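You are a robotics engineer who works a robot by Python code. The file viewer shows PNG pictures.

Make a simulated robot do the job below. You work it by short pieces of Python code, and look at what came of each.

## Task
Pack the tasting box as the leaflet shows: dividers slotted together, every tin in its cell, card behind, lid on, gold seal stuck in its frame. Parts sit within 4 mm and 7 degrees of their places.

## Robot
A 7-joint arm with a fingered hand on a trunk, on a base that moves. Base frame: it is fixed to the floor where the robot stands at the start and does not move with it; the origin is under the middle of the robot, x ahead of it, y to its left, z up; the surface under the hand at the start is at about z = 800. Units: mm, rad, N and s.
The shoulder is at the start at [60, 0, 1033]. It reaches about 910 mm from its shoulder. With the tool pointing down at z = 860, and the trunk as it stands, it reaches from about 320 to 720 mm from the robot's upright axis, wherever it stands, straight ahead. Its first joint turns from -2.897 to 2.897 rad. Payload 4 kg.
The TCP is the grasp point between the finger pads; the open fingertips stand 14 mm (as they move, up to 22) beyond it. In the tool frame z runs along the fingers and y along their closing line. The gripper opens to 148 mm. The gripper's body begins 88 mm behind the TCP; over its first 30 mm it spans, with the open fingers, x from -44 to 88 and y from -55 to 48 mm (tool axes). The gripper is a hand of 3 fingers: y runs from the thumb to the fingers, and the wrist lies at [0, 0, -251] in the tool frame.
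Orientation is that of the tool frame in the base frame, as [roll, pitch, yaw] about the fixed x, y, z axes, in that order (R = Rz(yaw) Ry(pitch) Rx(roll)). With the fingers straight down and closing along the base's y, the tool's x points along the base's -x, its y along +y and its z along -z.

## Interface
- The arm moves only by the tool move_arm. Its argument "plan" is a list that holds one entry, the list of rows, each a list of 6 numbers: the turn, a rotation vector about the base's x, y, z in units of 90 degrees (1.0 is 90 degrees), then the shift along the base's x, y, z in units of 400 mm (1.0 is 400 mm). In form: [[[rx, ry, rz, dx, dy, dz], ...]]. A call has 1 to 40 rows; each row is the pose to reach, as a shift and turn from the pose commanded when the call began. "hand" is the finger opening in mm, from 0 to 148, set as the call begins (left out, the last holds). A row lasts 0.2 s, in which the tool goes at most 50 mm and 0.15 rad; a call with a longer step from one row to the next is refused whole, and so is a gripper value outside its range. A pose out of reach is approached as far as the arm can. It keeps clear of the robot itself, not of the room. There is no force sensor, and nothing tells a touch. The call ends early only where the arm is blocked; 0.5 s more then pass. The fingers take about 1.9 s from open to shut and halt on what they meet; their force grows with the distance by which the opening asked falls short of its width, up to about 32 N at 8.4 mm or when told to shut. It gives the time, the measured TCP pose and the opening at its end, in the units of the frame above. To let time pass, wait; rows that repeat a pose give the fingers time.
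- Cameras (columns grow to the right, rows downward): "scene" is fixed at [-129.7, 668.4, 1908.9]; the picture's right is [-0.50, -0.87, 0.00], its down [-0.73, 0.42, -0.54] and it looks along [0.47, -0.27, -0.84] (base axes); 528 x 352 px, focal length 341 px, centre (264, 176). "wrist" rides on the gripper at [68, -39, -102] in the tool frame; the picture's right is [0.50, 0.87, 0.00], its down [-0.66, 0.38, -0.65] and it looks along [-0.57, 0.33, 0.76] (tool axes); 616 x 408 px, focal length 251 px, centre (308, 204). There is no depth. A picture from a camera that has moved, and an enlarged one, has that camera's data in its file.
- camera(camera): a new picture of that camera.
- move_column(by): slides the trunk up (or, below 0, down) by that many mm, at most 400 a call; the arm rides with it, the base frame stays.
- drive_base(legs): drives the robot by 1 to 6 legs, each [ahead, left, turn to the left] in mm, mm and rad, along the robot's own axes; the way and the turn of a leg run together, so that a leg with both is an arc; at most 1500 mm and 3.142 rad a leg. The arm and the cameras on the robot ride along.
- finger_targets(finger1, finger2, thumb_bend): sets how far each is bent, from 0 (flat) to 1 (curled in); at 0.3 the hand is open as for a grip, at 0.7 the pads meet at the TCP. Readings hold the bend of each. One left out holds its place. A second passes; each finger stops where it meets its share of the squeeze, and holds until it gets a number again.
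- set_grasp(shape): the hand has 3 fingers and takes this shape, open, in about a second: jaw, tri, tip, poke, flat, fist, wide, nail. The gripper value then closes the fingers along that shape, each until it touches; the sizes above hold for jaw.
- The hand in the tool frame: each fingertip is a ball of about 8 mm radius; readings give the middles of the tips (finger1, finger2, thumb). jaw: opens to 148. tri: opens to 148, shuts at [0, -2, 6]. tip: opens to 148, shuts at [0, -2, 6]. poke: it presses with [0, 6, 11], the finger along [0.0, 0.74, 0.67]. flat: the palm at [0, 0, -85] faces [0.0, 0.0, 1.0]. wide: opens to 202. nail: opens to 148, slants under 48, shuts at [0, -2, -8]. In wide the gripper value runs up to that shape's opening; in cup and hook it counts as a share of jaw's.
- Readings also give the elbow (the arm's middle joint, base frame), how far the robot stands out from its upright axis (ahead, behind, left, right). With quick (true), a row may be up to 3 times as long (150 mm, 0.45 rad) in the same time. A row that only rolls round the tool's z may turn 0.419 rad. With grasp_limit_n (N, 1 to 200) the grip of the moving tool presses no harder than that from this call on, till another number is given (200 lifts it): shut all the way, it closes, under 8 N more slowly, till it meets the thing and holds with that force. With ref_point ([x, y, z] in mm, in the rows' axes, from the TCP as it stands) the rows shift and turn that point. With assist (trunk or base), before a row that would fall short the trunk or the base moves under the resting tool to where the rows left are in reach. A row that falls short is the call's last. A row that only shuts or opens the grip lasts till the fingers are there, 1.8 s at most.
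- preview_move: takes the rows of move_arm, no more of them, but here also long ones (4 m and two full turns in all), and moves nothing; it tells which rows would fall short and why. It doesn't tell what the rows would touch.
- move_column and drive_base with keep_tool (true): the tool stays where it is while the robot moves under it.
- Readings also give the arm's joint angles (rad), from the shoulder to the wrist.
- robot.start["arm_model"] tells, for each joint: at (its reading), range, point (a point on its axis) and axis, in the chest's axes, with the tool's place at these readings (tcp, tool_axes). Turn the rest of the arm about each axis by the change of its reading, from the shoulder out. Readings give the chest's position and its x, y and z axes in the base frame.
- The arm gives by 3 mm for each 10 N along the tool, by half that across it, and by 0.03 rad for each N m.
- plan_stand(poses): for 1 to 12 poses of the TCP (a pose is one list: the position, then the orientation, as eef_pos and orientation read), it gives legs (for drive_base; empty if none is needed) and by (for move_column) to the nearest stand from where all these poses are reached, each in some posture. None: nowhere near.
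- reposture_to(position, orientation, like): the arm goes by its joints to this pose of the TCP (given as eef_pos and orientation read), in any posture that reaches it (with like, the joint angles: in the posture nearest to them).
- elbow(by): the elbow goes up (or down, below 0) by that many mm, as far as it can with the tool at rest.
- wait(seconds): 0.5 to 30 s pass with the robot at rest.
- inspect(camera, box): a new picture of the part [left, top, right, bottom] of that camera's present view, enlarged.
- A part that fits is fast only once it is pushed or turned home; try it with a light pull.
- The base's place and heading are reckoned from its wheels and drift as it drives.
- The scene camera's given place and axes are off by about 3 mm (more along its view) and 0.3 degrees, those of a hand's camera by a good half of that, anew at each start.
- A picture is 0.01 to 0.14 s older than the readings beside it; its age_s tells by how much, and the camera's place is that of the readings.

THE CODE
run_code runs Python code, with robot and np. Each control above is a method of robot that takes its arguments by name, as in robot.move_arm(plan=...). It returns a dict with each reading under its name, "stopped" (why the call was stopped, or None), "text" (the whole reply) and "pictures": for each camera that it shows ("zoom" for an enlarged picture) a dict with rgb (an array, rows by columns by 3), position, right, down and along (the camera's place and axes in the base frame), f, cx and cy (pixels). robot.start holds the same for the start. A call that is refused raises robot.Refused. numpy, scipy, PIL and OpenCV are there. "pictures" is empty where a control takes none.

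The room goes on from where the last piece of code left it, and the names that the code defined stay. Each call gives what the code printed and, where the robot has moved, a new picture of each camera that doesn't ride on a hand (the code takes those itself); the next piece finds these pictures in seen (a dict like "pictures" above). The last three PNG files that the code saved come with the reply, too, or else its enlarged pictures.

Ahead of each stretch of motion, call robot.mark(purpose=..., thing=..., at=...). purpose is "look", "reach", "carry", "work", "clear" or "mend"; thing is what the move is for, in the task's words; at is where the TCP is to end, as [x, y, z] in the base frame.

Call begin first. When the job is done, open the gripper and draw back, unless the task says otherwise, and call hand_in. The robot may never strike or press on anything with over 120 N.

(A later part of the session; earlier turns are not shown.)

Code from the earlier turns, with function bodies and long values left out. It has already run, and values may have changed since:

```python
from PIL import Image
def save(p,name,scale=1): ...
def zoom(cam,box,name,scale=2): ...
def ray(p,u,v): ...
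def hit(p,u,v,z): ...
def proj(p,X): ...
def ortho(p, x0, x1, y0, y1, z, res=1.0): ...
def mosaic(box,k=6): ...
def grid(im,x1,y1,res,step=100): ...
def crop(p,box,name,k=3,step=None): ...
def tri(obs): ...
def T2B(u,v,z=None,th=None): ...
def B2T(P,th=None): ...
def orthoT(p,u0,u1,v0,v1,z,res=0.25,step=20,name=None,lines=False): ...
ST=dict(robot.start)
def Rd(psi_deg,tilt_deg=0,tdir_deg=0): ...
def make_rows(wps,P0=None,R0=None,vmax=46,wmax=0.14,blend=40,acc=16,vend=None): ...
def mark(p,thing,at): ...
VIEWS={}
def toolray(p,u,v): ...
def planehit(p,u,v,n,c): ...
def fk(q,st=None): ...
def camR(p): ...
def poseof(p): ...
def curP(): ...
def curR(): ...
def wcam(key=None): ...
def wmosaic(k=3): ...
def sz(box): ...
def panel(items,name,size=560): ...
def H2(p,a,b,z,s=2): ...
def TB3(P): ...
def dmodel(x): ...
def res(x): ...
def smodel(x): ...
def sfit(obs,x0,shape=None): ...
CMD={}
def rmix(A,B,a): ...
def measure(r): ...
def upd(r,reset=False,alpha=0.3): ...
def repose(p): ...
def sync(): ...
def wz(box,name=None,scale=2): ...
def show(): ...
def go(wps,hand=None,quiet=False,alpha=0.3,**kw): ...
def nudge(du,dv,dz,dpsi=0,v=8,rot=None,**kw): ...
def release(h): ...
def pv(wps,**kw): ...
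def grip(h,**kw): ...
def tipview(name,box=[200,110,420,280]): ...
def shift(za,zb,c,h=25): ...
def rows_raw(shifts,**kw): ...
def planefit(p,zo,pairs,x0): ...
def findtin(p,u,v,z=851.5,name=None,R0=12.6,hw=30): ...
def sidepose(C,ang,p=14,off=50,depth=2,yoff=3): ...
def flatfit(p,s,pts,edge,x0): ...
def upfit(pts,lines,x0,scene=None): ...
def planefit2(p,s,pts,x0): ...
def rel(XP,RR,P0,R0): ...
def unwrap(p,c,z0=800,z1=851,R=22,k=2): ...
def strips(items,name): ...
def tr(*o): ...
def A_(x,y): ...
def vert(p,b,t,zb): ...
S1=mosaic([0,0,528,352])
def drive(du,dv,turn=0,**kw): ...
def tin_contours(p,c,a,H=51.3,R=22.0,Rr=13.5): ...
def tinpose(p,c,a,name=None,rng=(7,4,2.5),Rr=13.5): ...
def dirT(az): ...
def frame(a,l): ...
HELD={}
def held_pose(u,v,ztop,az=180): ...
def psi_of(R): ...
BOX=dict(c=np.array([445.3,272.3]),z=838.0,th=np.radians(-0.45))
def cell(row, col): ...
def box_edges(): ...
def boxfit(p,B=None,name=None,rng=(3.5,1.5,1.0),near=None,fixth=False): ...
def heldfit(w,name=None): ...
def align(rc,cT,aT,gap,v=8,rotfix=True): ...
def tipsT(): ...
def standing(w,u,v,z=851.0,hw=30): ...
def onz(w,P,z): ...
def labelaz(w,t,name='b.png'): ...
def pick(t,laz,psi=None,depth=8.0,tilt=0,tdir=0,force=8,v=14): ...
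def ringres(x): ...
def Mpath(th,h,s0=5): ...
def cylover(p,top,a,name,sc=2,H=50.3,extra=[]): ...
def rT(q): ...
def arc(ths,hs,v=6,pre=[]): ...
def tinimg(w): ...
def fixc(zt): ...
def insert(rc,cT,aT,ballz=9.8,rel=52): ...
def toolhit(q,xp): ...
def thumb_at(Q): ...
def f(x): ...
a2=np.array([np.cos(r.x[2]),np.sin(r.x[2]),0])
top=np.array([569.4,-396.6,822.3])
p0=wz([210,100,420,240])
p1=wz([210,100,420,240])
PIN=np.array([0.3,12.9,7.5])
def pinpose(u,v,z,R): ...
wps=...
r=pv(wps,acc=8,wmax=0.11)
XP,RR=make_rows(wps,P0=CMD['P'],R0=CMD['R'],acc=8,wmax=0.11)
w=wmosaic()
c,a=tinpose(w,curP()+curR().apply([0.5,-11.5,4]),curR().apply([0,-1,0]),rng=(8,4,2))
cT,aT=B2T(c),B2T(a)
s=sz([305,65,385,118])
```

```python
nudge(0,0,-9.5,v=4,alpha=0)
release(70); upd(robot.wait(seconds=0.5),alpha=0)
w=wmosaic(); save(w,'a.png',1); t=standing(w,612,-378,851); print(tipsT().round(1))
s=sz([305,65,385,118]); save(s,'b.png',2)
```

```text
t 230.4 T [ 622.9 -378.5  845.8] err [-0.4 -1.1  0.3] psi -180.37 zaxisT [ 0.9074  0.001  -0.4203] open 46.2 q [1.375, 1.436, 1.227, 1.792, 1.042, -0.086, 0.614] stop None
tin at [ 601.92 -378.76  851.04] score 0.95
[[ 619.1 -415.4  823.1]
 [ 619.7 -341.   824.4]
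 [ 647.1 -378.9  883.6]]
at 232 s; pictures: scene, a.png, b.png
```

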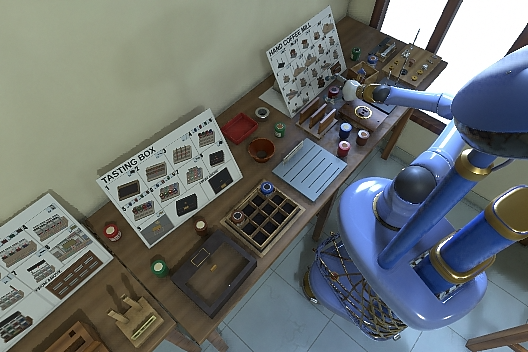

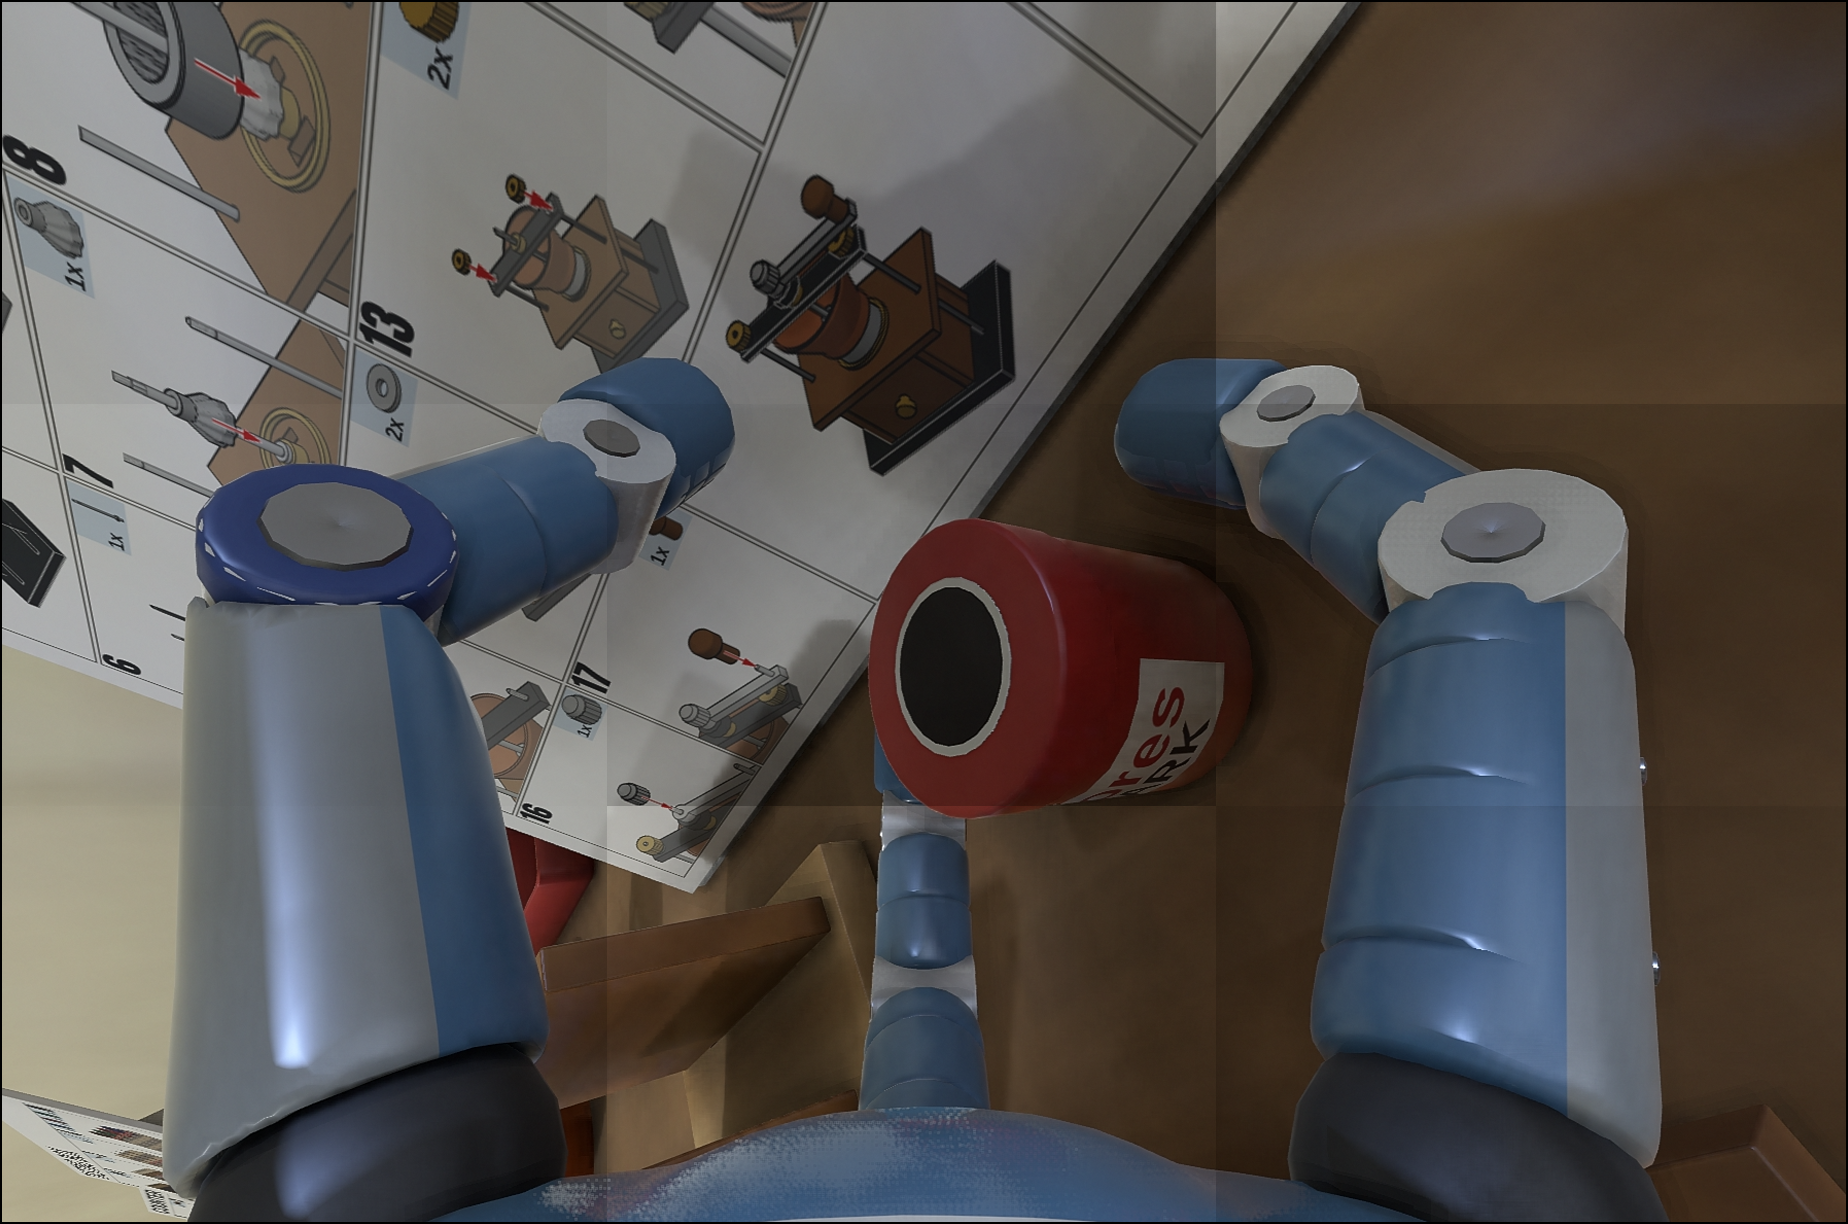

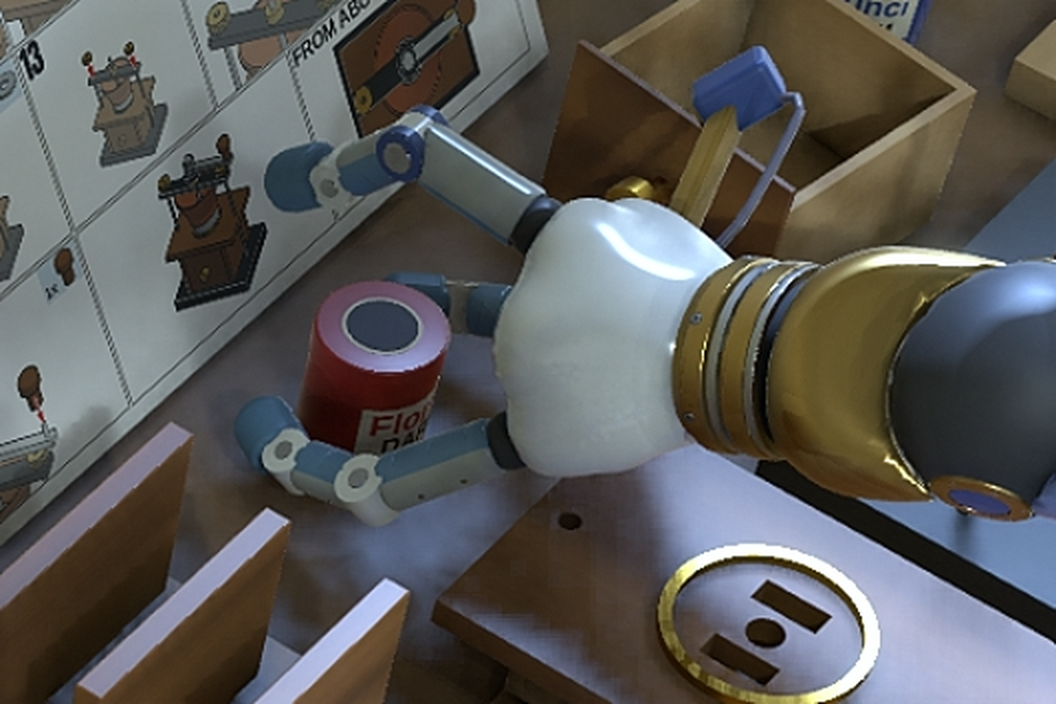

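```python
labelaz(w,t)
wps=[(T2B(622,-378.5,885),Rd(-178,58,0),14),(T2B(610,-379,903),Rd(-140,30,0),16),(T2B(602,-379,888),Rd(-93),12)]
XP,RR=make_rows(wps,P0=CMD['P'],R0=CMD['R'],wmax=0.13)
print(min(min(np.hypot(max(np.hypot(*(B2T(P_+R_.apply(q))[:2]-t[:2]))-22.5,0),max(B2T(P_+R_.apply(q))[2]-851,0)) for q in ST['fingertips']) for P_,R_ in zip(XP,RR)))
r=pv(wps,wmax=0.13)
if 'every row' in r['text']:
    mark('mend','dark red tin',T2B(602,-379,843))
    go(wps,wmax=0.13); print(B2T(np.array(ST['elbow'])))
    w=wmosaic(); save(w,'a.png',1); t=standing(w,602,-379); labelaz(w,t,'c.png')
```

```text
label edges: rise -178.75 11 -> centre -117.75 | fall -124.75 -61 -> centre -185.75
16.885119865388816
19 rows; every row is in reach
fingertips at the last pose, as now bent (base frame): [[734.0, -172.0, 882.0], [662.0, -192.0, 882.0], [681.0, -119.0, 882.0]]
t 236.7 T [ 602.  -379.7  888.1] err [ 0.  -0.8  0.1] psi -93.23 zaxisT [-0.0014  0.0032 -1.    ] open 70.8 q [0.3, 0.948, 0.017, 0.918, -0.012, 1.276, 1.011] stop None
[ 342.4765293  -190.68842881 1198.5       ]
tin at [ 605.74 -377.38  851.43] score 0.96
label edges: rise 87.75 3 -> centre 148.75 | fall -37.75 -9 -> centre -98.75
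at 237 s; pictures: scene, b.png, a.png, c.png
```

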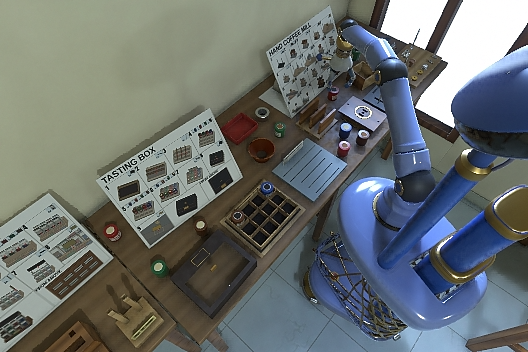

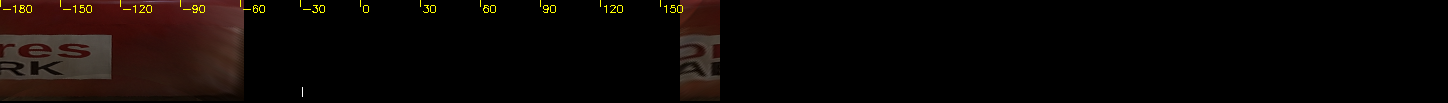

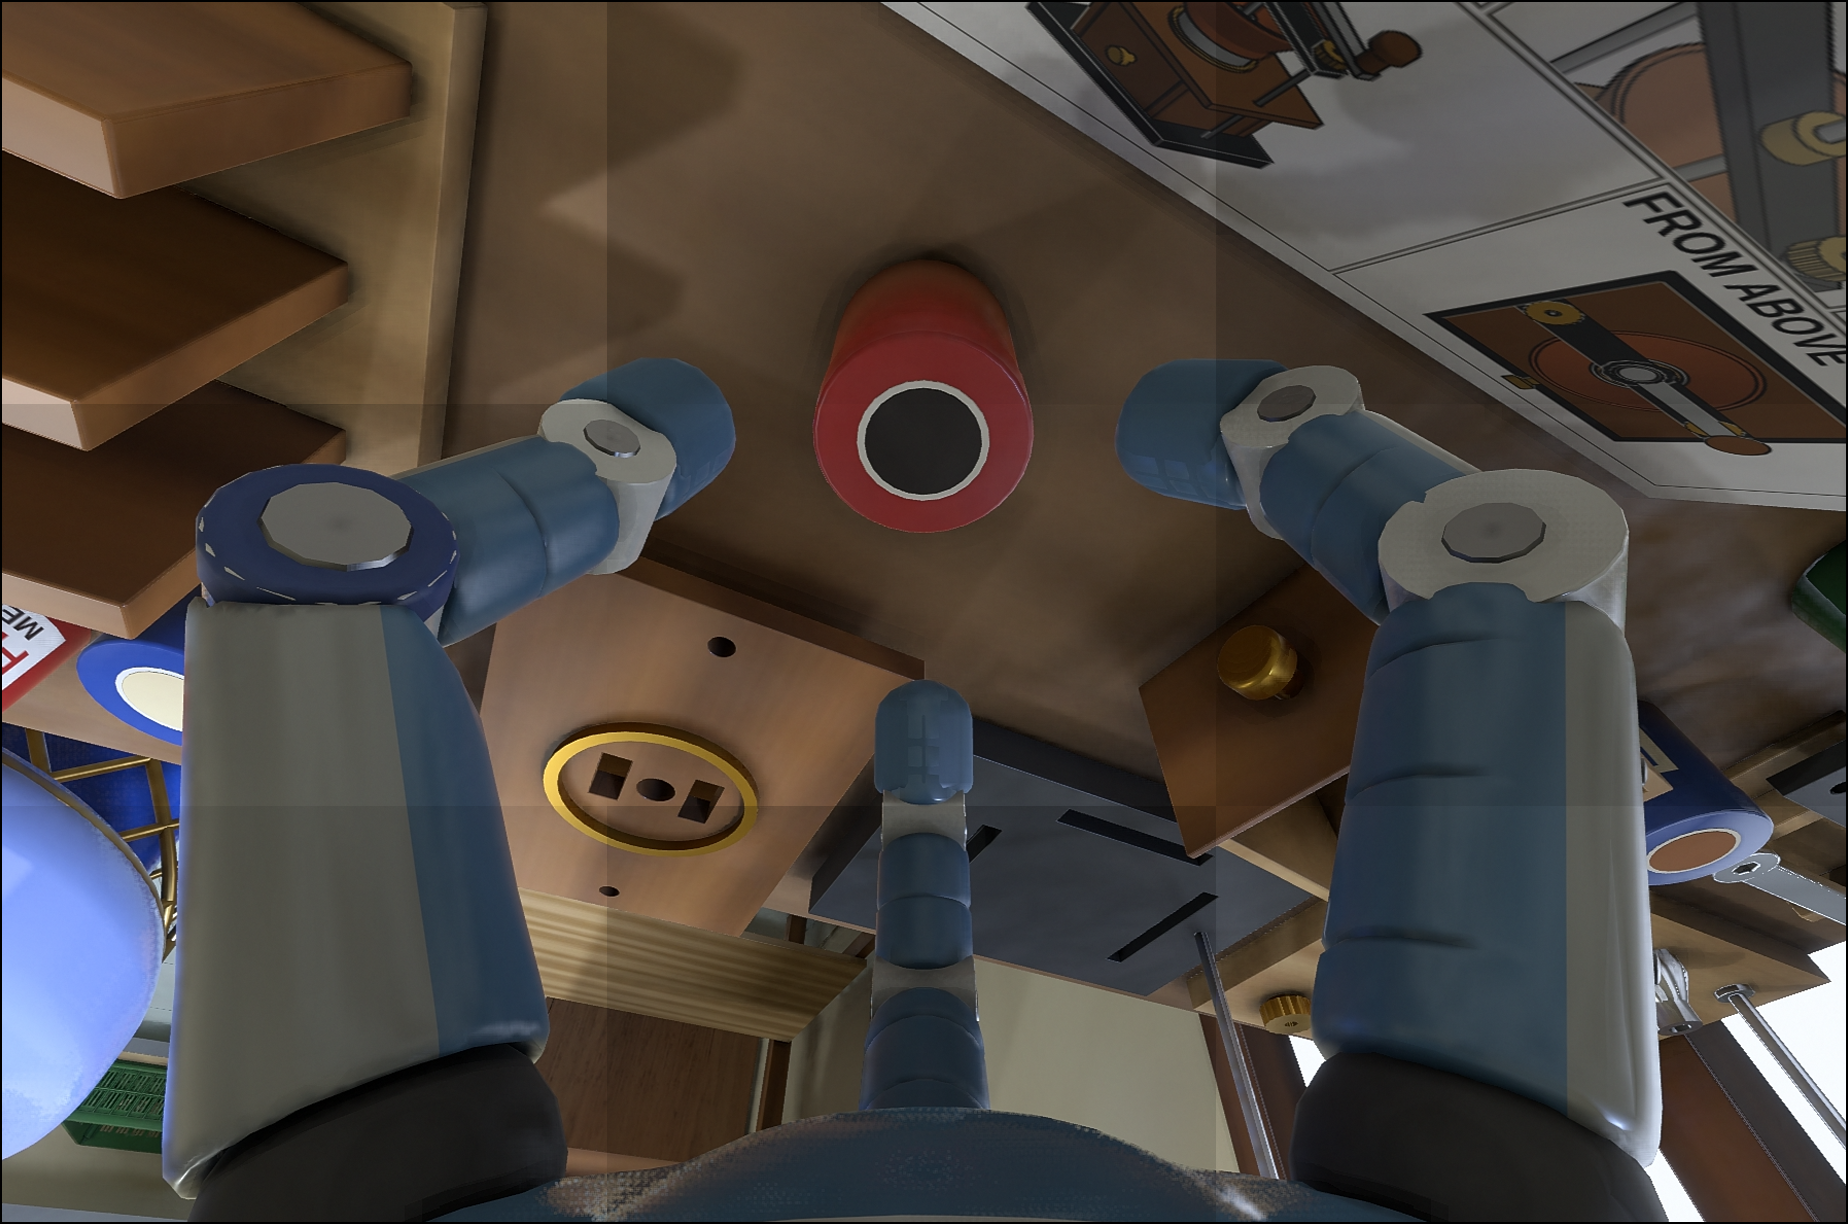

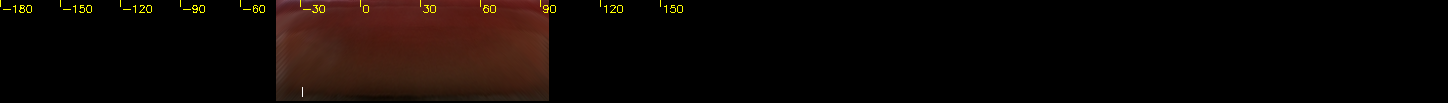

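```python
def pick(t,laz,psi,depth=14.5,tilt=0,tdir=0,force=20,v=14,hand=None):
    R=Rd(psi,tilt,tdir)
    P=TB3(np.array([t[0],t[1],t[2]-depth]))-R.apply([0.7,0,5.0]); P=P+(CMD['P']-curP())*[0.6,0.6,0]
    go([(P+[0,0,24],R,v+4),(P,R,v)],blend=10,hand=hand)
    grip(30,grasp_limit_n=force); Ri=curR().inv(); zt=Ri.apply(TB3(t)-curP())[2]
    w=wz([150,60,470,290]); c=TB3(standing(w,t[0],t[1],t[2]))
    HELD.update(c=Ri.apply(c-curP()),a=Ri.apply([0,0,1.]),l=Ri.apply(dirT(laz))); raw=HELD['c'].copy(); fixc(zt); print('raw',raw.round(1),{k:v.round(3) for k,v in HELD.items()}); return w
def hover(rc,mid,name='a.png',gap=12,**kw):
    P,R=held_pose(*cell(*rc),BOX['z']+50+gap); print('hover',B2T(P).round(1),round(psi_of(R),1))
    wps=mid+[(P,R,18)]; r=pv(wps,acc=8,**kw)
    if 'every row' not in r['text']: return None
    go(wps,acc=8,**kw)
    if ST['opening']<40: print('LOST'); return None
    return look_cell(rc,name)
def look_cell(rc,name='a.png'):
    w=wmosaic(); VIEWS['last']=w; BOX.update(boxfit(w,name=name,near=cell(*rc),rng=(5,2,1))); print('cell',cell(*rc).round(1)); out=heldfit(w); print('in hand',HELD['c'].round(1),HELD['a'].round(3)); return out
t=onz(w,t,851.0)
w=pick(t,174.25,-96); save(w,'b.png',1)
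if 42<ST['opening']<46:
    mark('carry','dark red tin',T2B(*cell(0,2),853))
    res=hover((0,2),[(CMD['P']+[0,0,95],None,22),(T2B(560,-200,945),Rd(-94),30),(T2B(505,200,925),Rd(-91),30)],blend=[40,80,30])
```

```text
t 238.1 T [ 605.7 -377.8  841.4] err [ 1.1 -0.7 -0.2] psi -95.84 zaxisT [ 0.0026 -0.0033 -1.    ] open 70.8 q [0.288, 0.998, 0.003, 0.969, -0.003, 1.168, 1.059] stop None
opening 38.7 tips [[23.4, 14.3, 5.3], [-24.3, 14.2, 6.2], [-0.1, -24.8, 5.1]] stop None
tin at [ 606.27 -379.6   852.7 ] score 0.96
raw [  0.7   1.8 -11.3] {'c': array([-0.578,  2.574, -9.621]), 'a': array([ 0.003,  0.003, -1.   ]), 'l': array([-1.   ,  0.001, -0.003])}
at 240 s; pictures: scene, b.png
```

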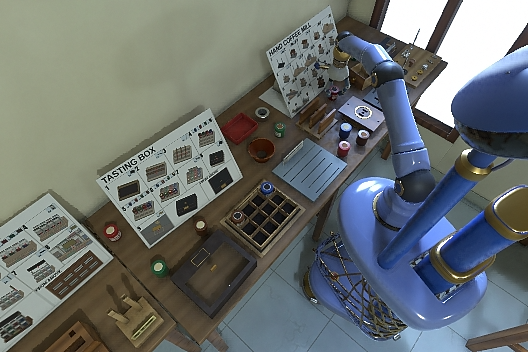

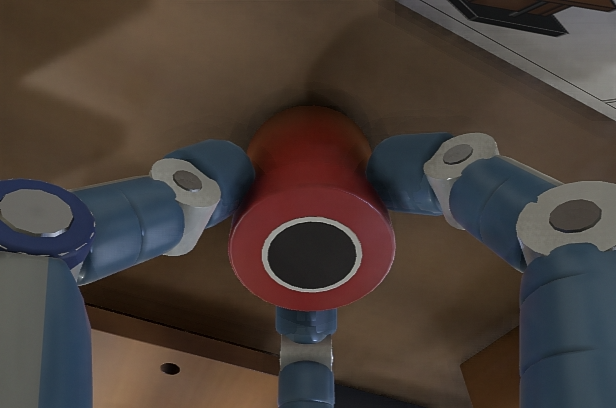

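```python
mark('carry','dark red tin',T2B(*cell(0,2),853))
go([(CMD['P']+[0,0,25],None,10)],acc=8)
w2=wz([150,60,470,290]); c=tinimg(w2); print(curR().inv().apply(TB3(c)-curP()),ST['fingertips'],ST['opening'],ST['bend'])
Image.fromarray(np.hstack([w['rgb'],w2['rgb']]).astype(np.uint8)).save('a.png')
```

```text
t 241.3 T [ 606.4 -377.9  866.5] err [ 1.5 -0.7  0.1] psi -95.93 zaxisT [ 0.006  -0.0024 -1.    ] open 38.7 q [0.288, 0.969, 0.002, 0.946, -0.002, 1.22, 1.058] stop None
tin at [ 606.65 -379.84  877.65] score 0.96
[  0.55698502   1.89506572 -11.1270592 ] [[23.4, 14.3, 5.3], [-24.3, 14.2, 6.2], [-0.1, -24.8, 5.1]] 38.7 [0.6, 0.59, 0.6]
at 241 s; pictures: scene, a.png
```

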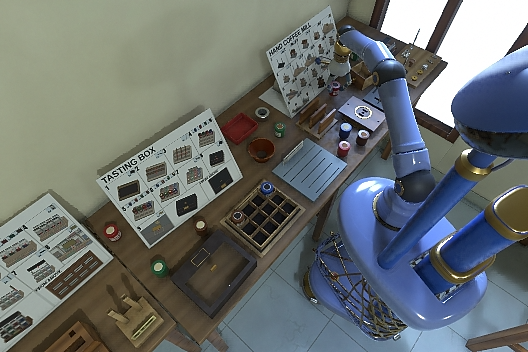

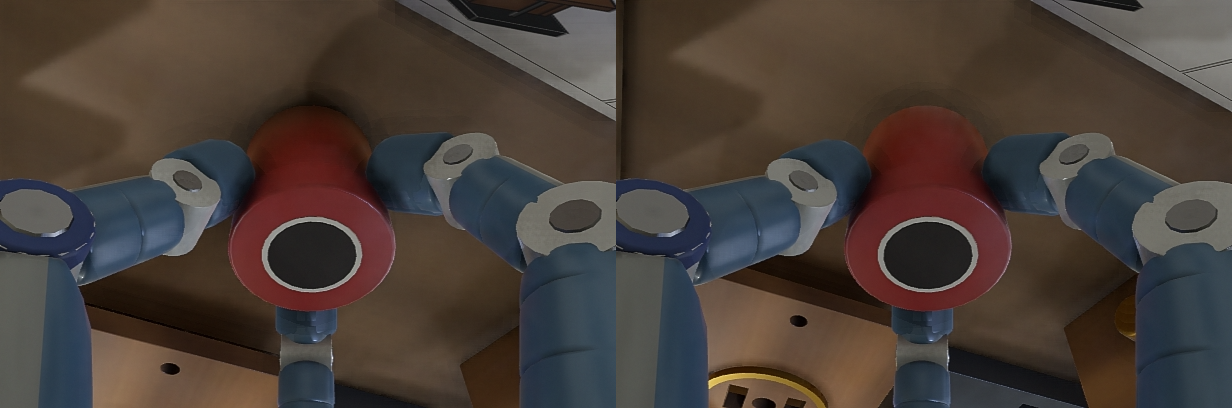

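```python
def hover(rc,mid,name='a.png',gap=12,**kw):
    P,R=held_pose(*cell(*rc),BOX['z']+50+gap); print('hover',B2T(P).round(1),round(psi_of(R),1))
    wps=mid+[(P,R,18)]; r=pv(wps,acc=8,**kw)
    if 'every row' not in r['text']: return None
    go(wps,acc=8,**kw)
    if ST['opening']<33: print('LOST'); return None
    return look_cell(rc,name)
res=hover((0,2),[(CMD['P']+[0,0,75],None,22),(T2B(560,-200,943),Rd(-94),30),(T2B(505,200,925),Rd(-91),30)],blend=[30,80,30])
```

```text
hover [500.5 250.  890.7] -90.1
28 rows; every row is in reach
fingertips at the last pose, as now bent (base frame): [[418.0, 395.0, 886.0], [373.0, 379.0, 885.0], [383.0, 424.0, 886.0]]
t 247.4 T [500.4 249.7 890.4] err [-0.1 -0.4 -0.4] psi -90.19 zaxisT [ 0.0015 -0.0019 -1.    ] open 38.7 q [-0.759, 0.532, 0.229, 1.693, -0.147, 0.932, 2.29] stop None
box [450.29 272.35 837.65] deg -0.35 n 132 (u,v edges 74 58 ) res 0.3
cell [500.8 246.7]
tin top [500.9 248.  902. ] axis [-0.009 -0.003  1.   ] bottom [501.4 248.2 851.7] res 0.28
in hand [  0.5   1.7 -11.6] [-0.007  0.005 -1.   ]
at 247 s; pictures: scene, a.png
```

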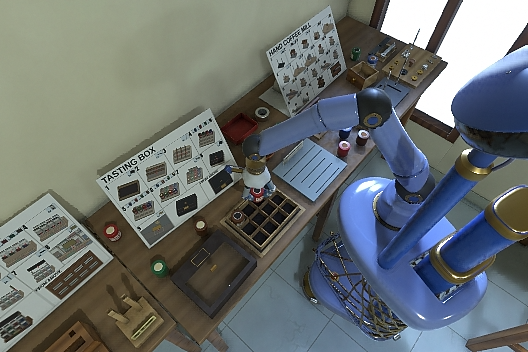

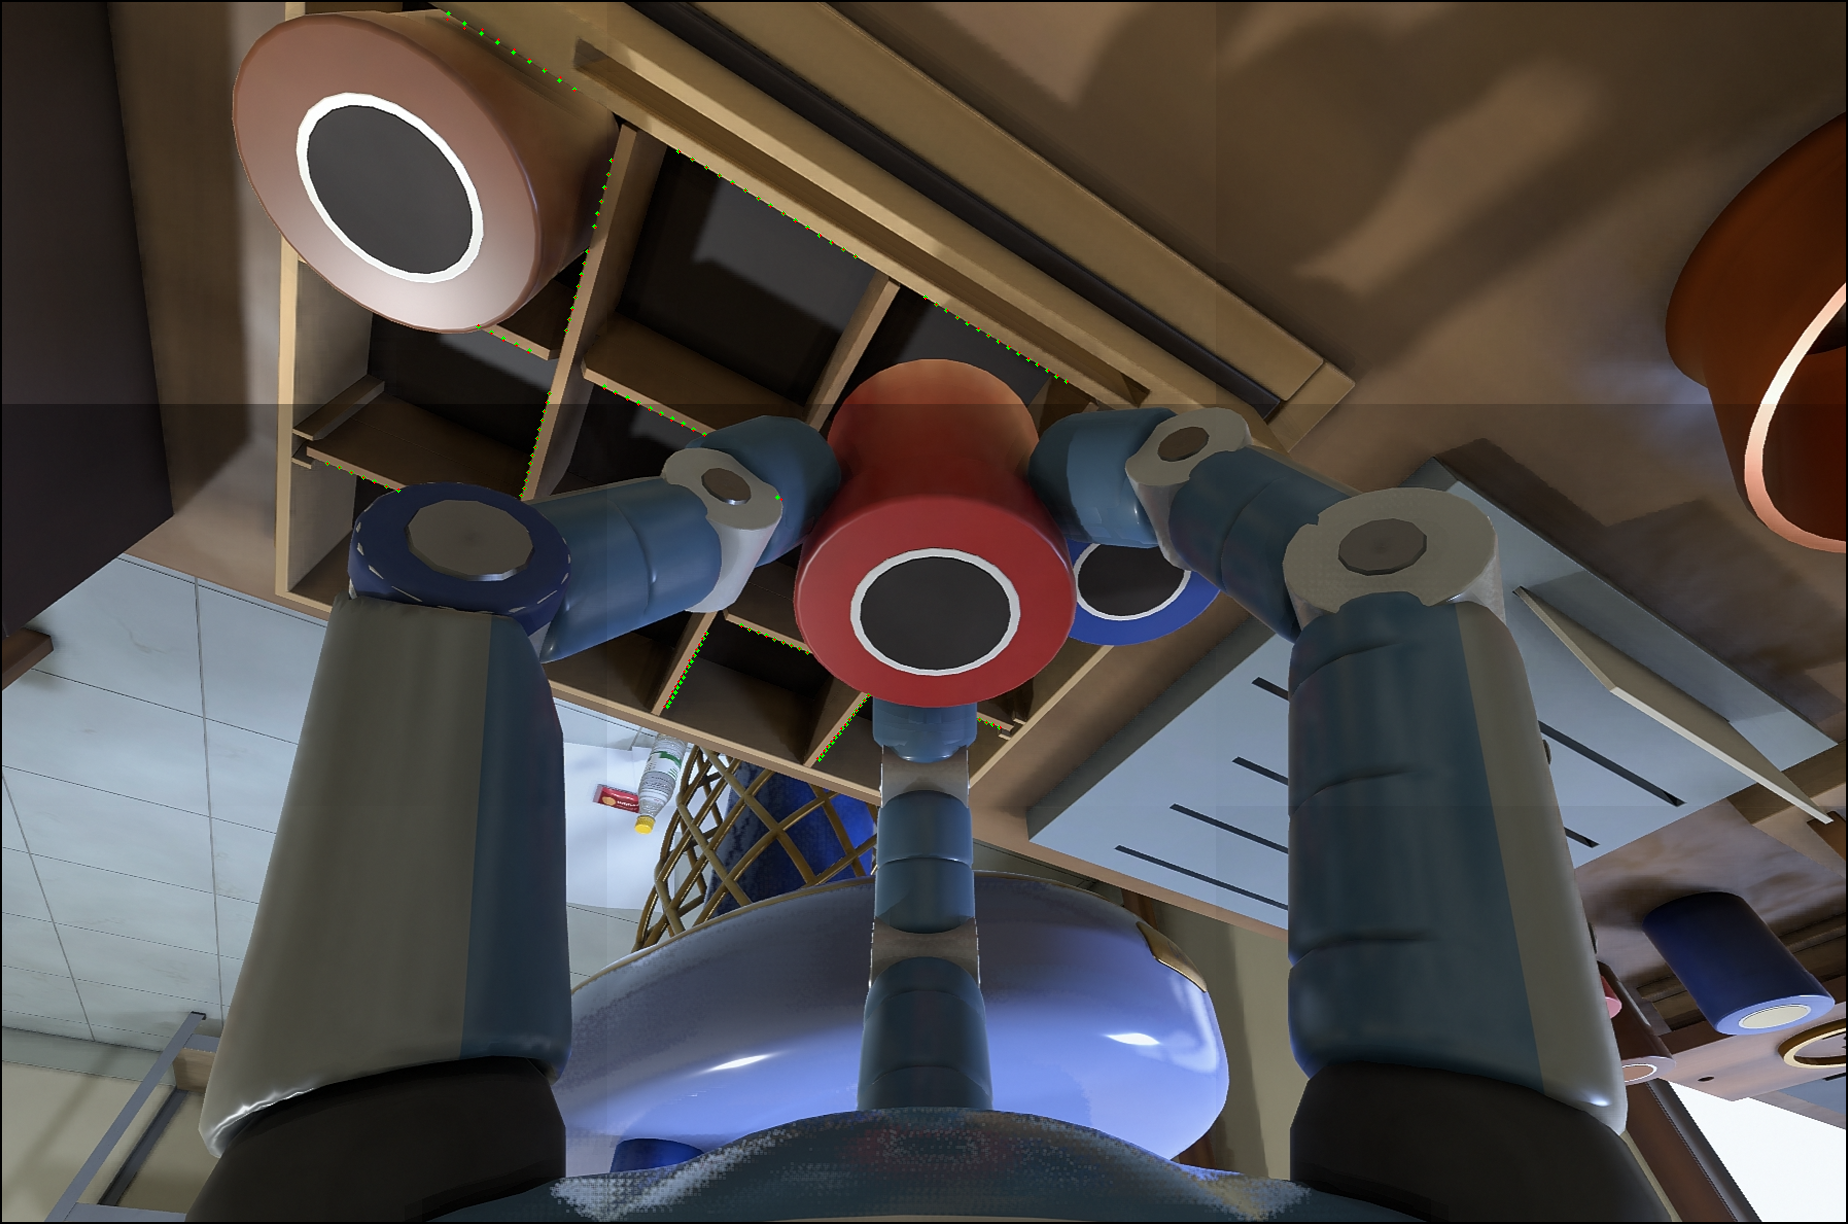

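```python
insert((0,2),*res)
w=wz([150,60,470,290],'a.png',1); print(standing(w,*cell(0,2),857))
for z in (0,300,450,750): print(z,[H2(VIEWS['dr5'],*q,z,1).round(0) for q in((720,940),(620,1017),(500,875))])
print('floor points',[H2(VIEWS['dr5'],*q,0,1).round(0) for q in((770,880),(645,882),(130,905),(60,990))])
save(VIEWS['dr5'],'b.png',1) if False else Image.fromarray(VIEWS['dr5']['rgb'][700:1224,0:1000]).save('b.png')
orthoT(S1,-700,500,-1200,200,0,1.2,100,'c.png')
```

```text
descend 27.3 bottom above floor 7.5
t 248.8 T [500.5 249.6 854.2] err [0.2 1.5 0.6] psi -90.20 zaxisT [ 1.0e-04 -1.3e-03 -1.0e+00] open 38.9 q [-0.771, 0.592, 0.213, 1.723, -0.161, 0.843, 2.299] stop None
tin at [501.42 248.24 858.73] score 0.97
[501.42415631 248.2365102  858.72603914]
0 [array([-1329., -1192.,     0.]), array([-2007., -1212.,     0.]), array([-1376.,  -598.,    -0.])]
300 [array([-736., -922.,  300.]), array([-1207.,  -936.,   300.]), array([-768., -509.,  300.])]
450 [array([-439., -787.,  450.]), array([-808., -798.,  450.]), array([-465., -464.,  450.])]
750 [array([ 154., -517.,  750.]), array([  -8., -522.,  750.]), array([ 143., -375.,  750.])]
floor points [array([ -966., -1127.,    -0.]), array([-1176.,  -890.,     0.]), array([-2145.,    92.,     0.]), array([-2914.,   199.,     0.])]
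at 250 s; pictures: scene, a.png, b.png, c.png
```

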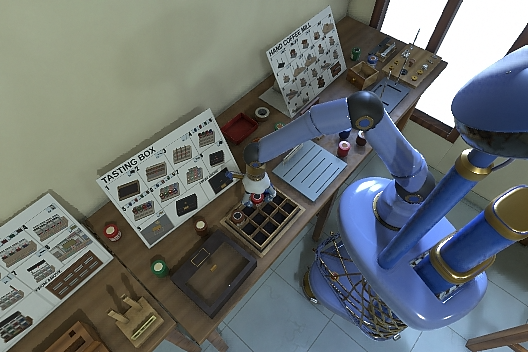

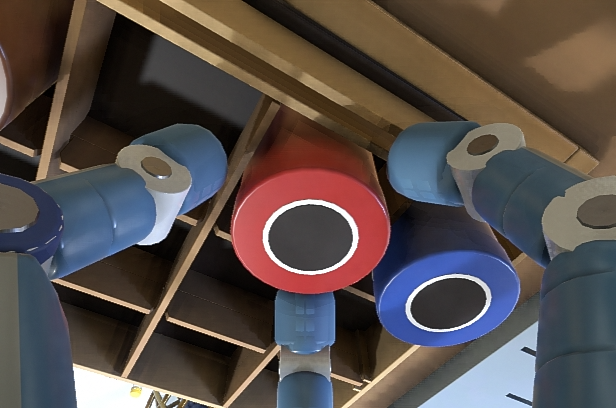

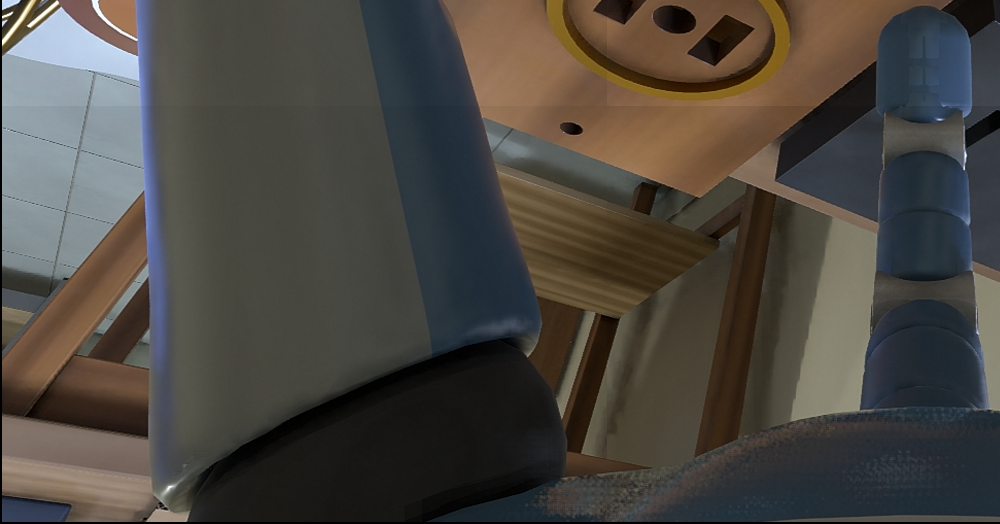

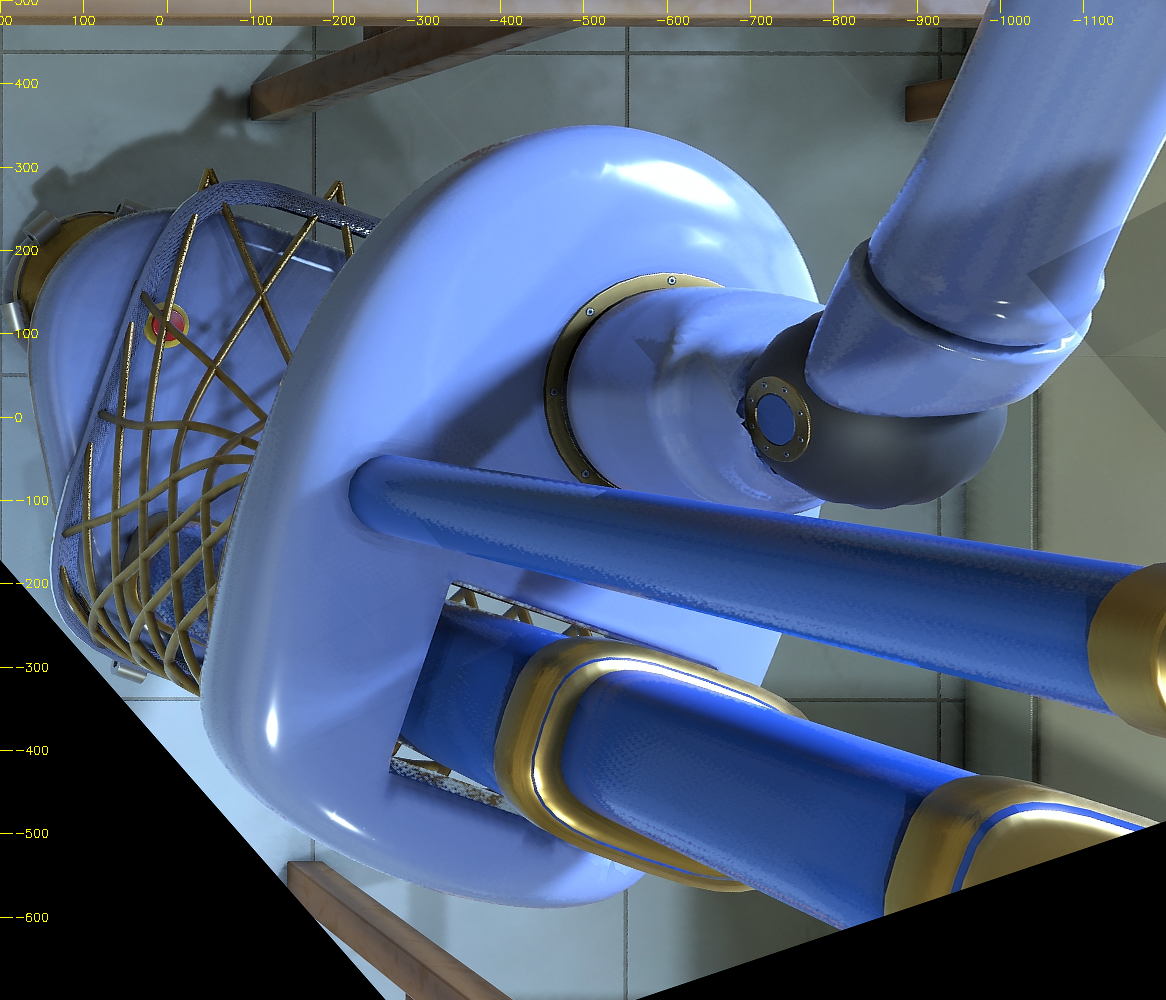

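```python
mark('clear','dark red tin',T2B(500,240,925))
go([(CMD['P']+[0,0,26],None,20),(T2B(505,225,930),Rd(-70),30)],blend=20,quiet=True)
mark('reach','dark green tin',T2B(679,-671,846))
drive(-3,-372)
wps=[(T2B(590,-480,935),Rd(0),46),(T2B(665,-655,925),Rd(25),40),(T2B(679,-671,890),Rd(28),22)]
r=pv(wps+[(T2B(679,-671,845),Rd(28),14)])
if 'every row' in r['text']:
    go(wps,hand=58,blend=[80,30]); print(B2T(np.array(ST['elbow'])))
    w=wmosaic(); save(w,'a.png',1); VIEWS['dg1']=w; t=standing(w,679,-671,hw=40); labelaz(w,t)
```

```text
stand T [  45.4 -368.6] heading -19.11 stop None
t 254.0 T [ 502.1 -141.7  930.4] err [0. 0. 0.] psi -69.88 zaxisT [ 0.0016 -0.0034 -1.    ] open 52.1 q [-0.632, 0.461, 0.332, 1.684, -0.173, 1.025, 1.909] stop None
21 rows; every row is in reach
fingertips at the last pose, as now bent (base frame): [[850.0, -381.0, 839.0], [893.0, -421.0, 839.0], [836.0, -438.0, 839.0]]
t 258.2 T [ 677.  -670.1  889.9] err [-2.6  1.1 -0.2] psi 27.77 zaxisT [-0.0029  0.0017 -1.    ] open 58.5 q [0.248, 1.138, 0.44, 0.593, -0.398, 1.461, -0.82] stop None
[ 376.60948873 -551.98498439 1143.8       ]
tin at [ 675.72 -668.37  852.24] score 0.96
label edges: rise -148.75 7 -> centre -87.75 | fall 86.75 -43 -> centre 25.75
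at 258 s; pictures: scene, a.png, b.png
```

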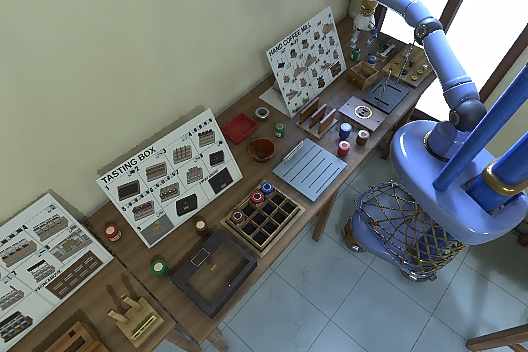

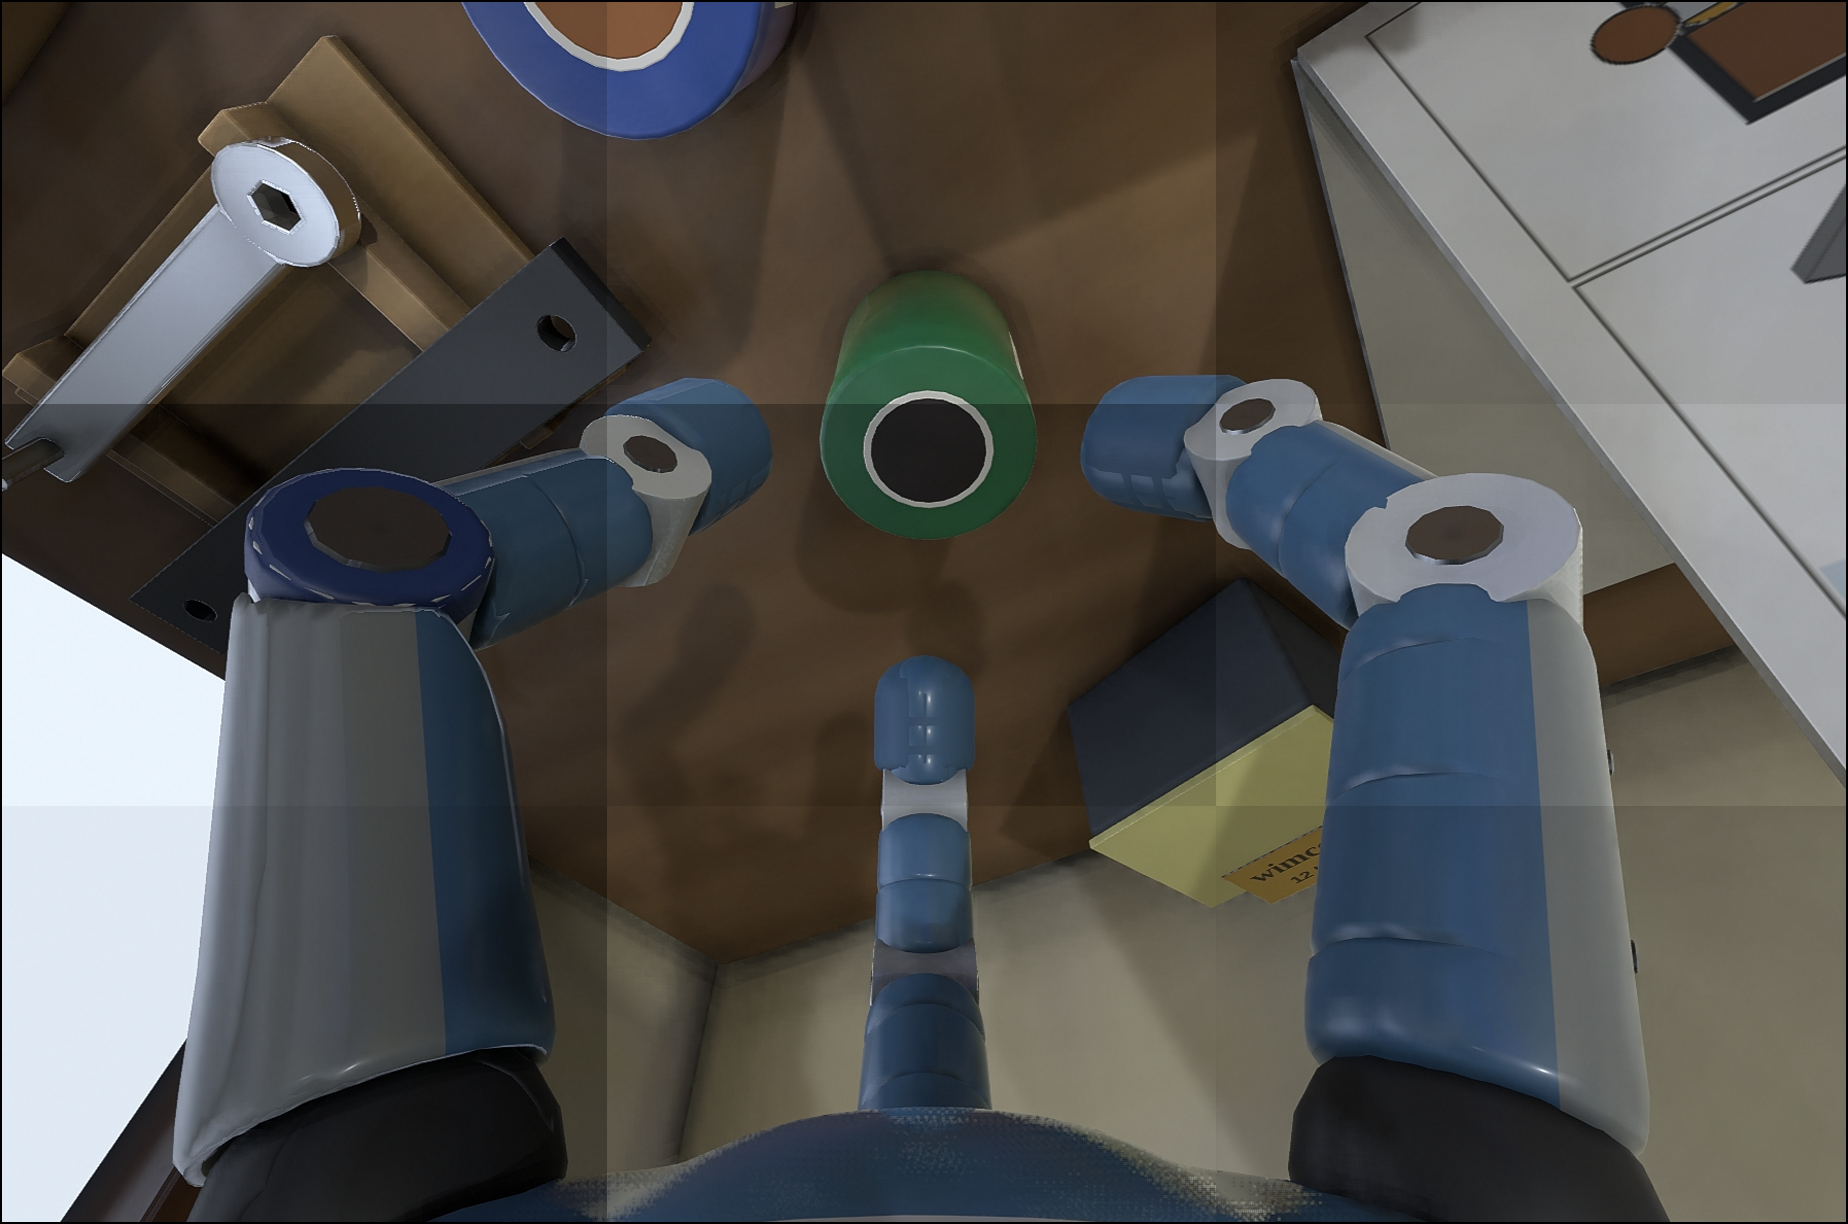

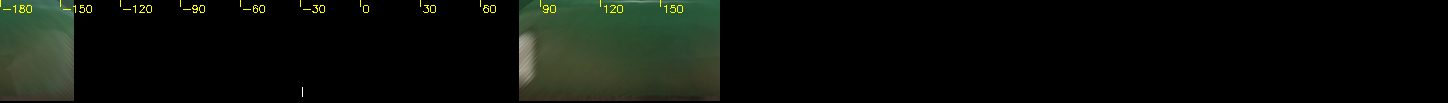

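```python
VIEWS['seal2']=wz([345,185,465,310],'a.png',2)
t=onz(w,t,851.0)
w=pick(t,27,27,depth=10)
VIEWS['dg2']=wmosaic()
mark('carry','dark green tin',T2B(*cell(0,1),868))
go([(CMD['P']+[0,0,28],None,10)],acc=8)
w2=wz([150,60,470,290]); c=tinimg(w2); print(curR().inv().apply(TB3(c)-curP()),ST['fingertips'],ST['opening'],ST['bend'])
Image.fromarray(np.hstack([w['rgb'],w2['rgb']]).astype(np.uint8)).save('b.png'); VIEWS['dg3']=wmosaic(); save(VIEWS['dg2'],'c.png',1)
```

```text
t 259.4 T [ 676.4 -669.4  845.8] err [-1.2  0.3 -0.3] psi 27.26 zaxisT [-3.e-04  2.e-04 -1.e+00] open 58.5 q [0.262, 1.162, 0.426, 0.686, -0.4, 1.349, -0.794] stop None
opening 41.6 tips [[23.4, 14.1, 5.0], [-23.4, 14.3, 4.4], [0.2, -27.2, 5.3]] stop None
tin at [ 675.52 -667.97  853.64] score 0.97
raw [ 1.8 -0.2 -8. ] {'c': array([-0.062,  0.86 , -5.324]), 'a': array([ 0.001, -0.   , -1.   ]), 'l': array([-0.005,  1.   , -0.   ])}
t 262.1 T [ 676.7 -669.   874.6] err [-0.4  0.7  0.9] psi 27.26 zaxisT [-1.e-03 -3.e-04 -1.e+00] open 41.6 q [0.251, 1.141, 0.428, 0.634, -0.391, 1.417, -0.805] stop None
tin at [ 675.76 -667.62  882.45] score 0.97
[ 1.69943482 -0.17646269 -7.82413461] [[23.4, 14.1, 5.0], [-23.4, 14.3, 4.4], [0.2, -27.2, 5.3]] 41.6 [0.6, 0.6, 0.59]
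at 262 s; pictures: scene, a.png, b.png, c.png
```

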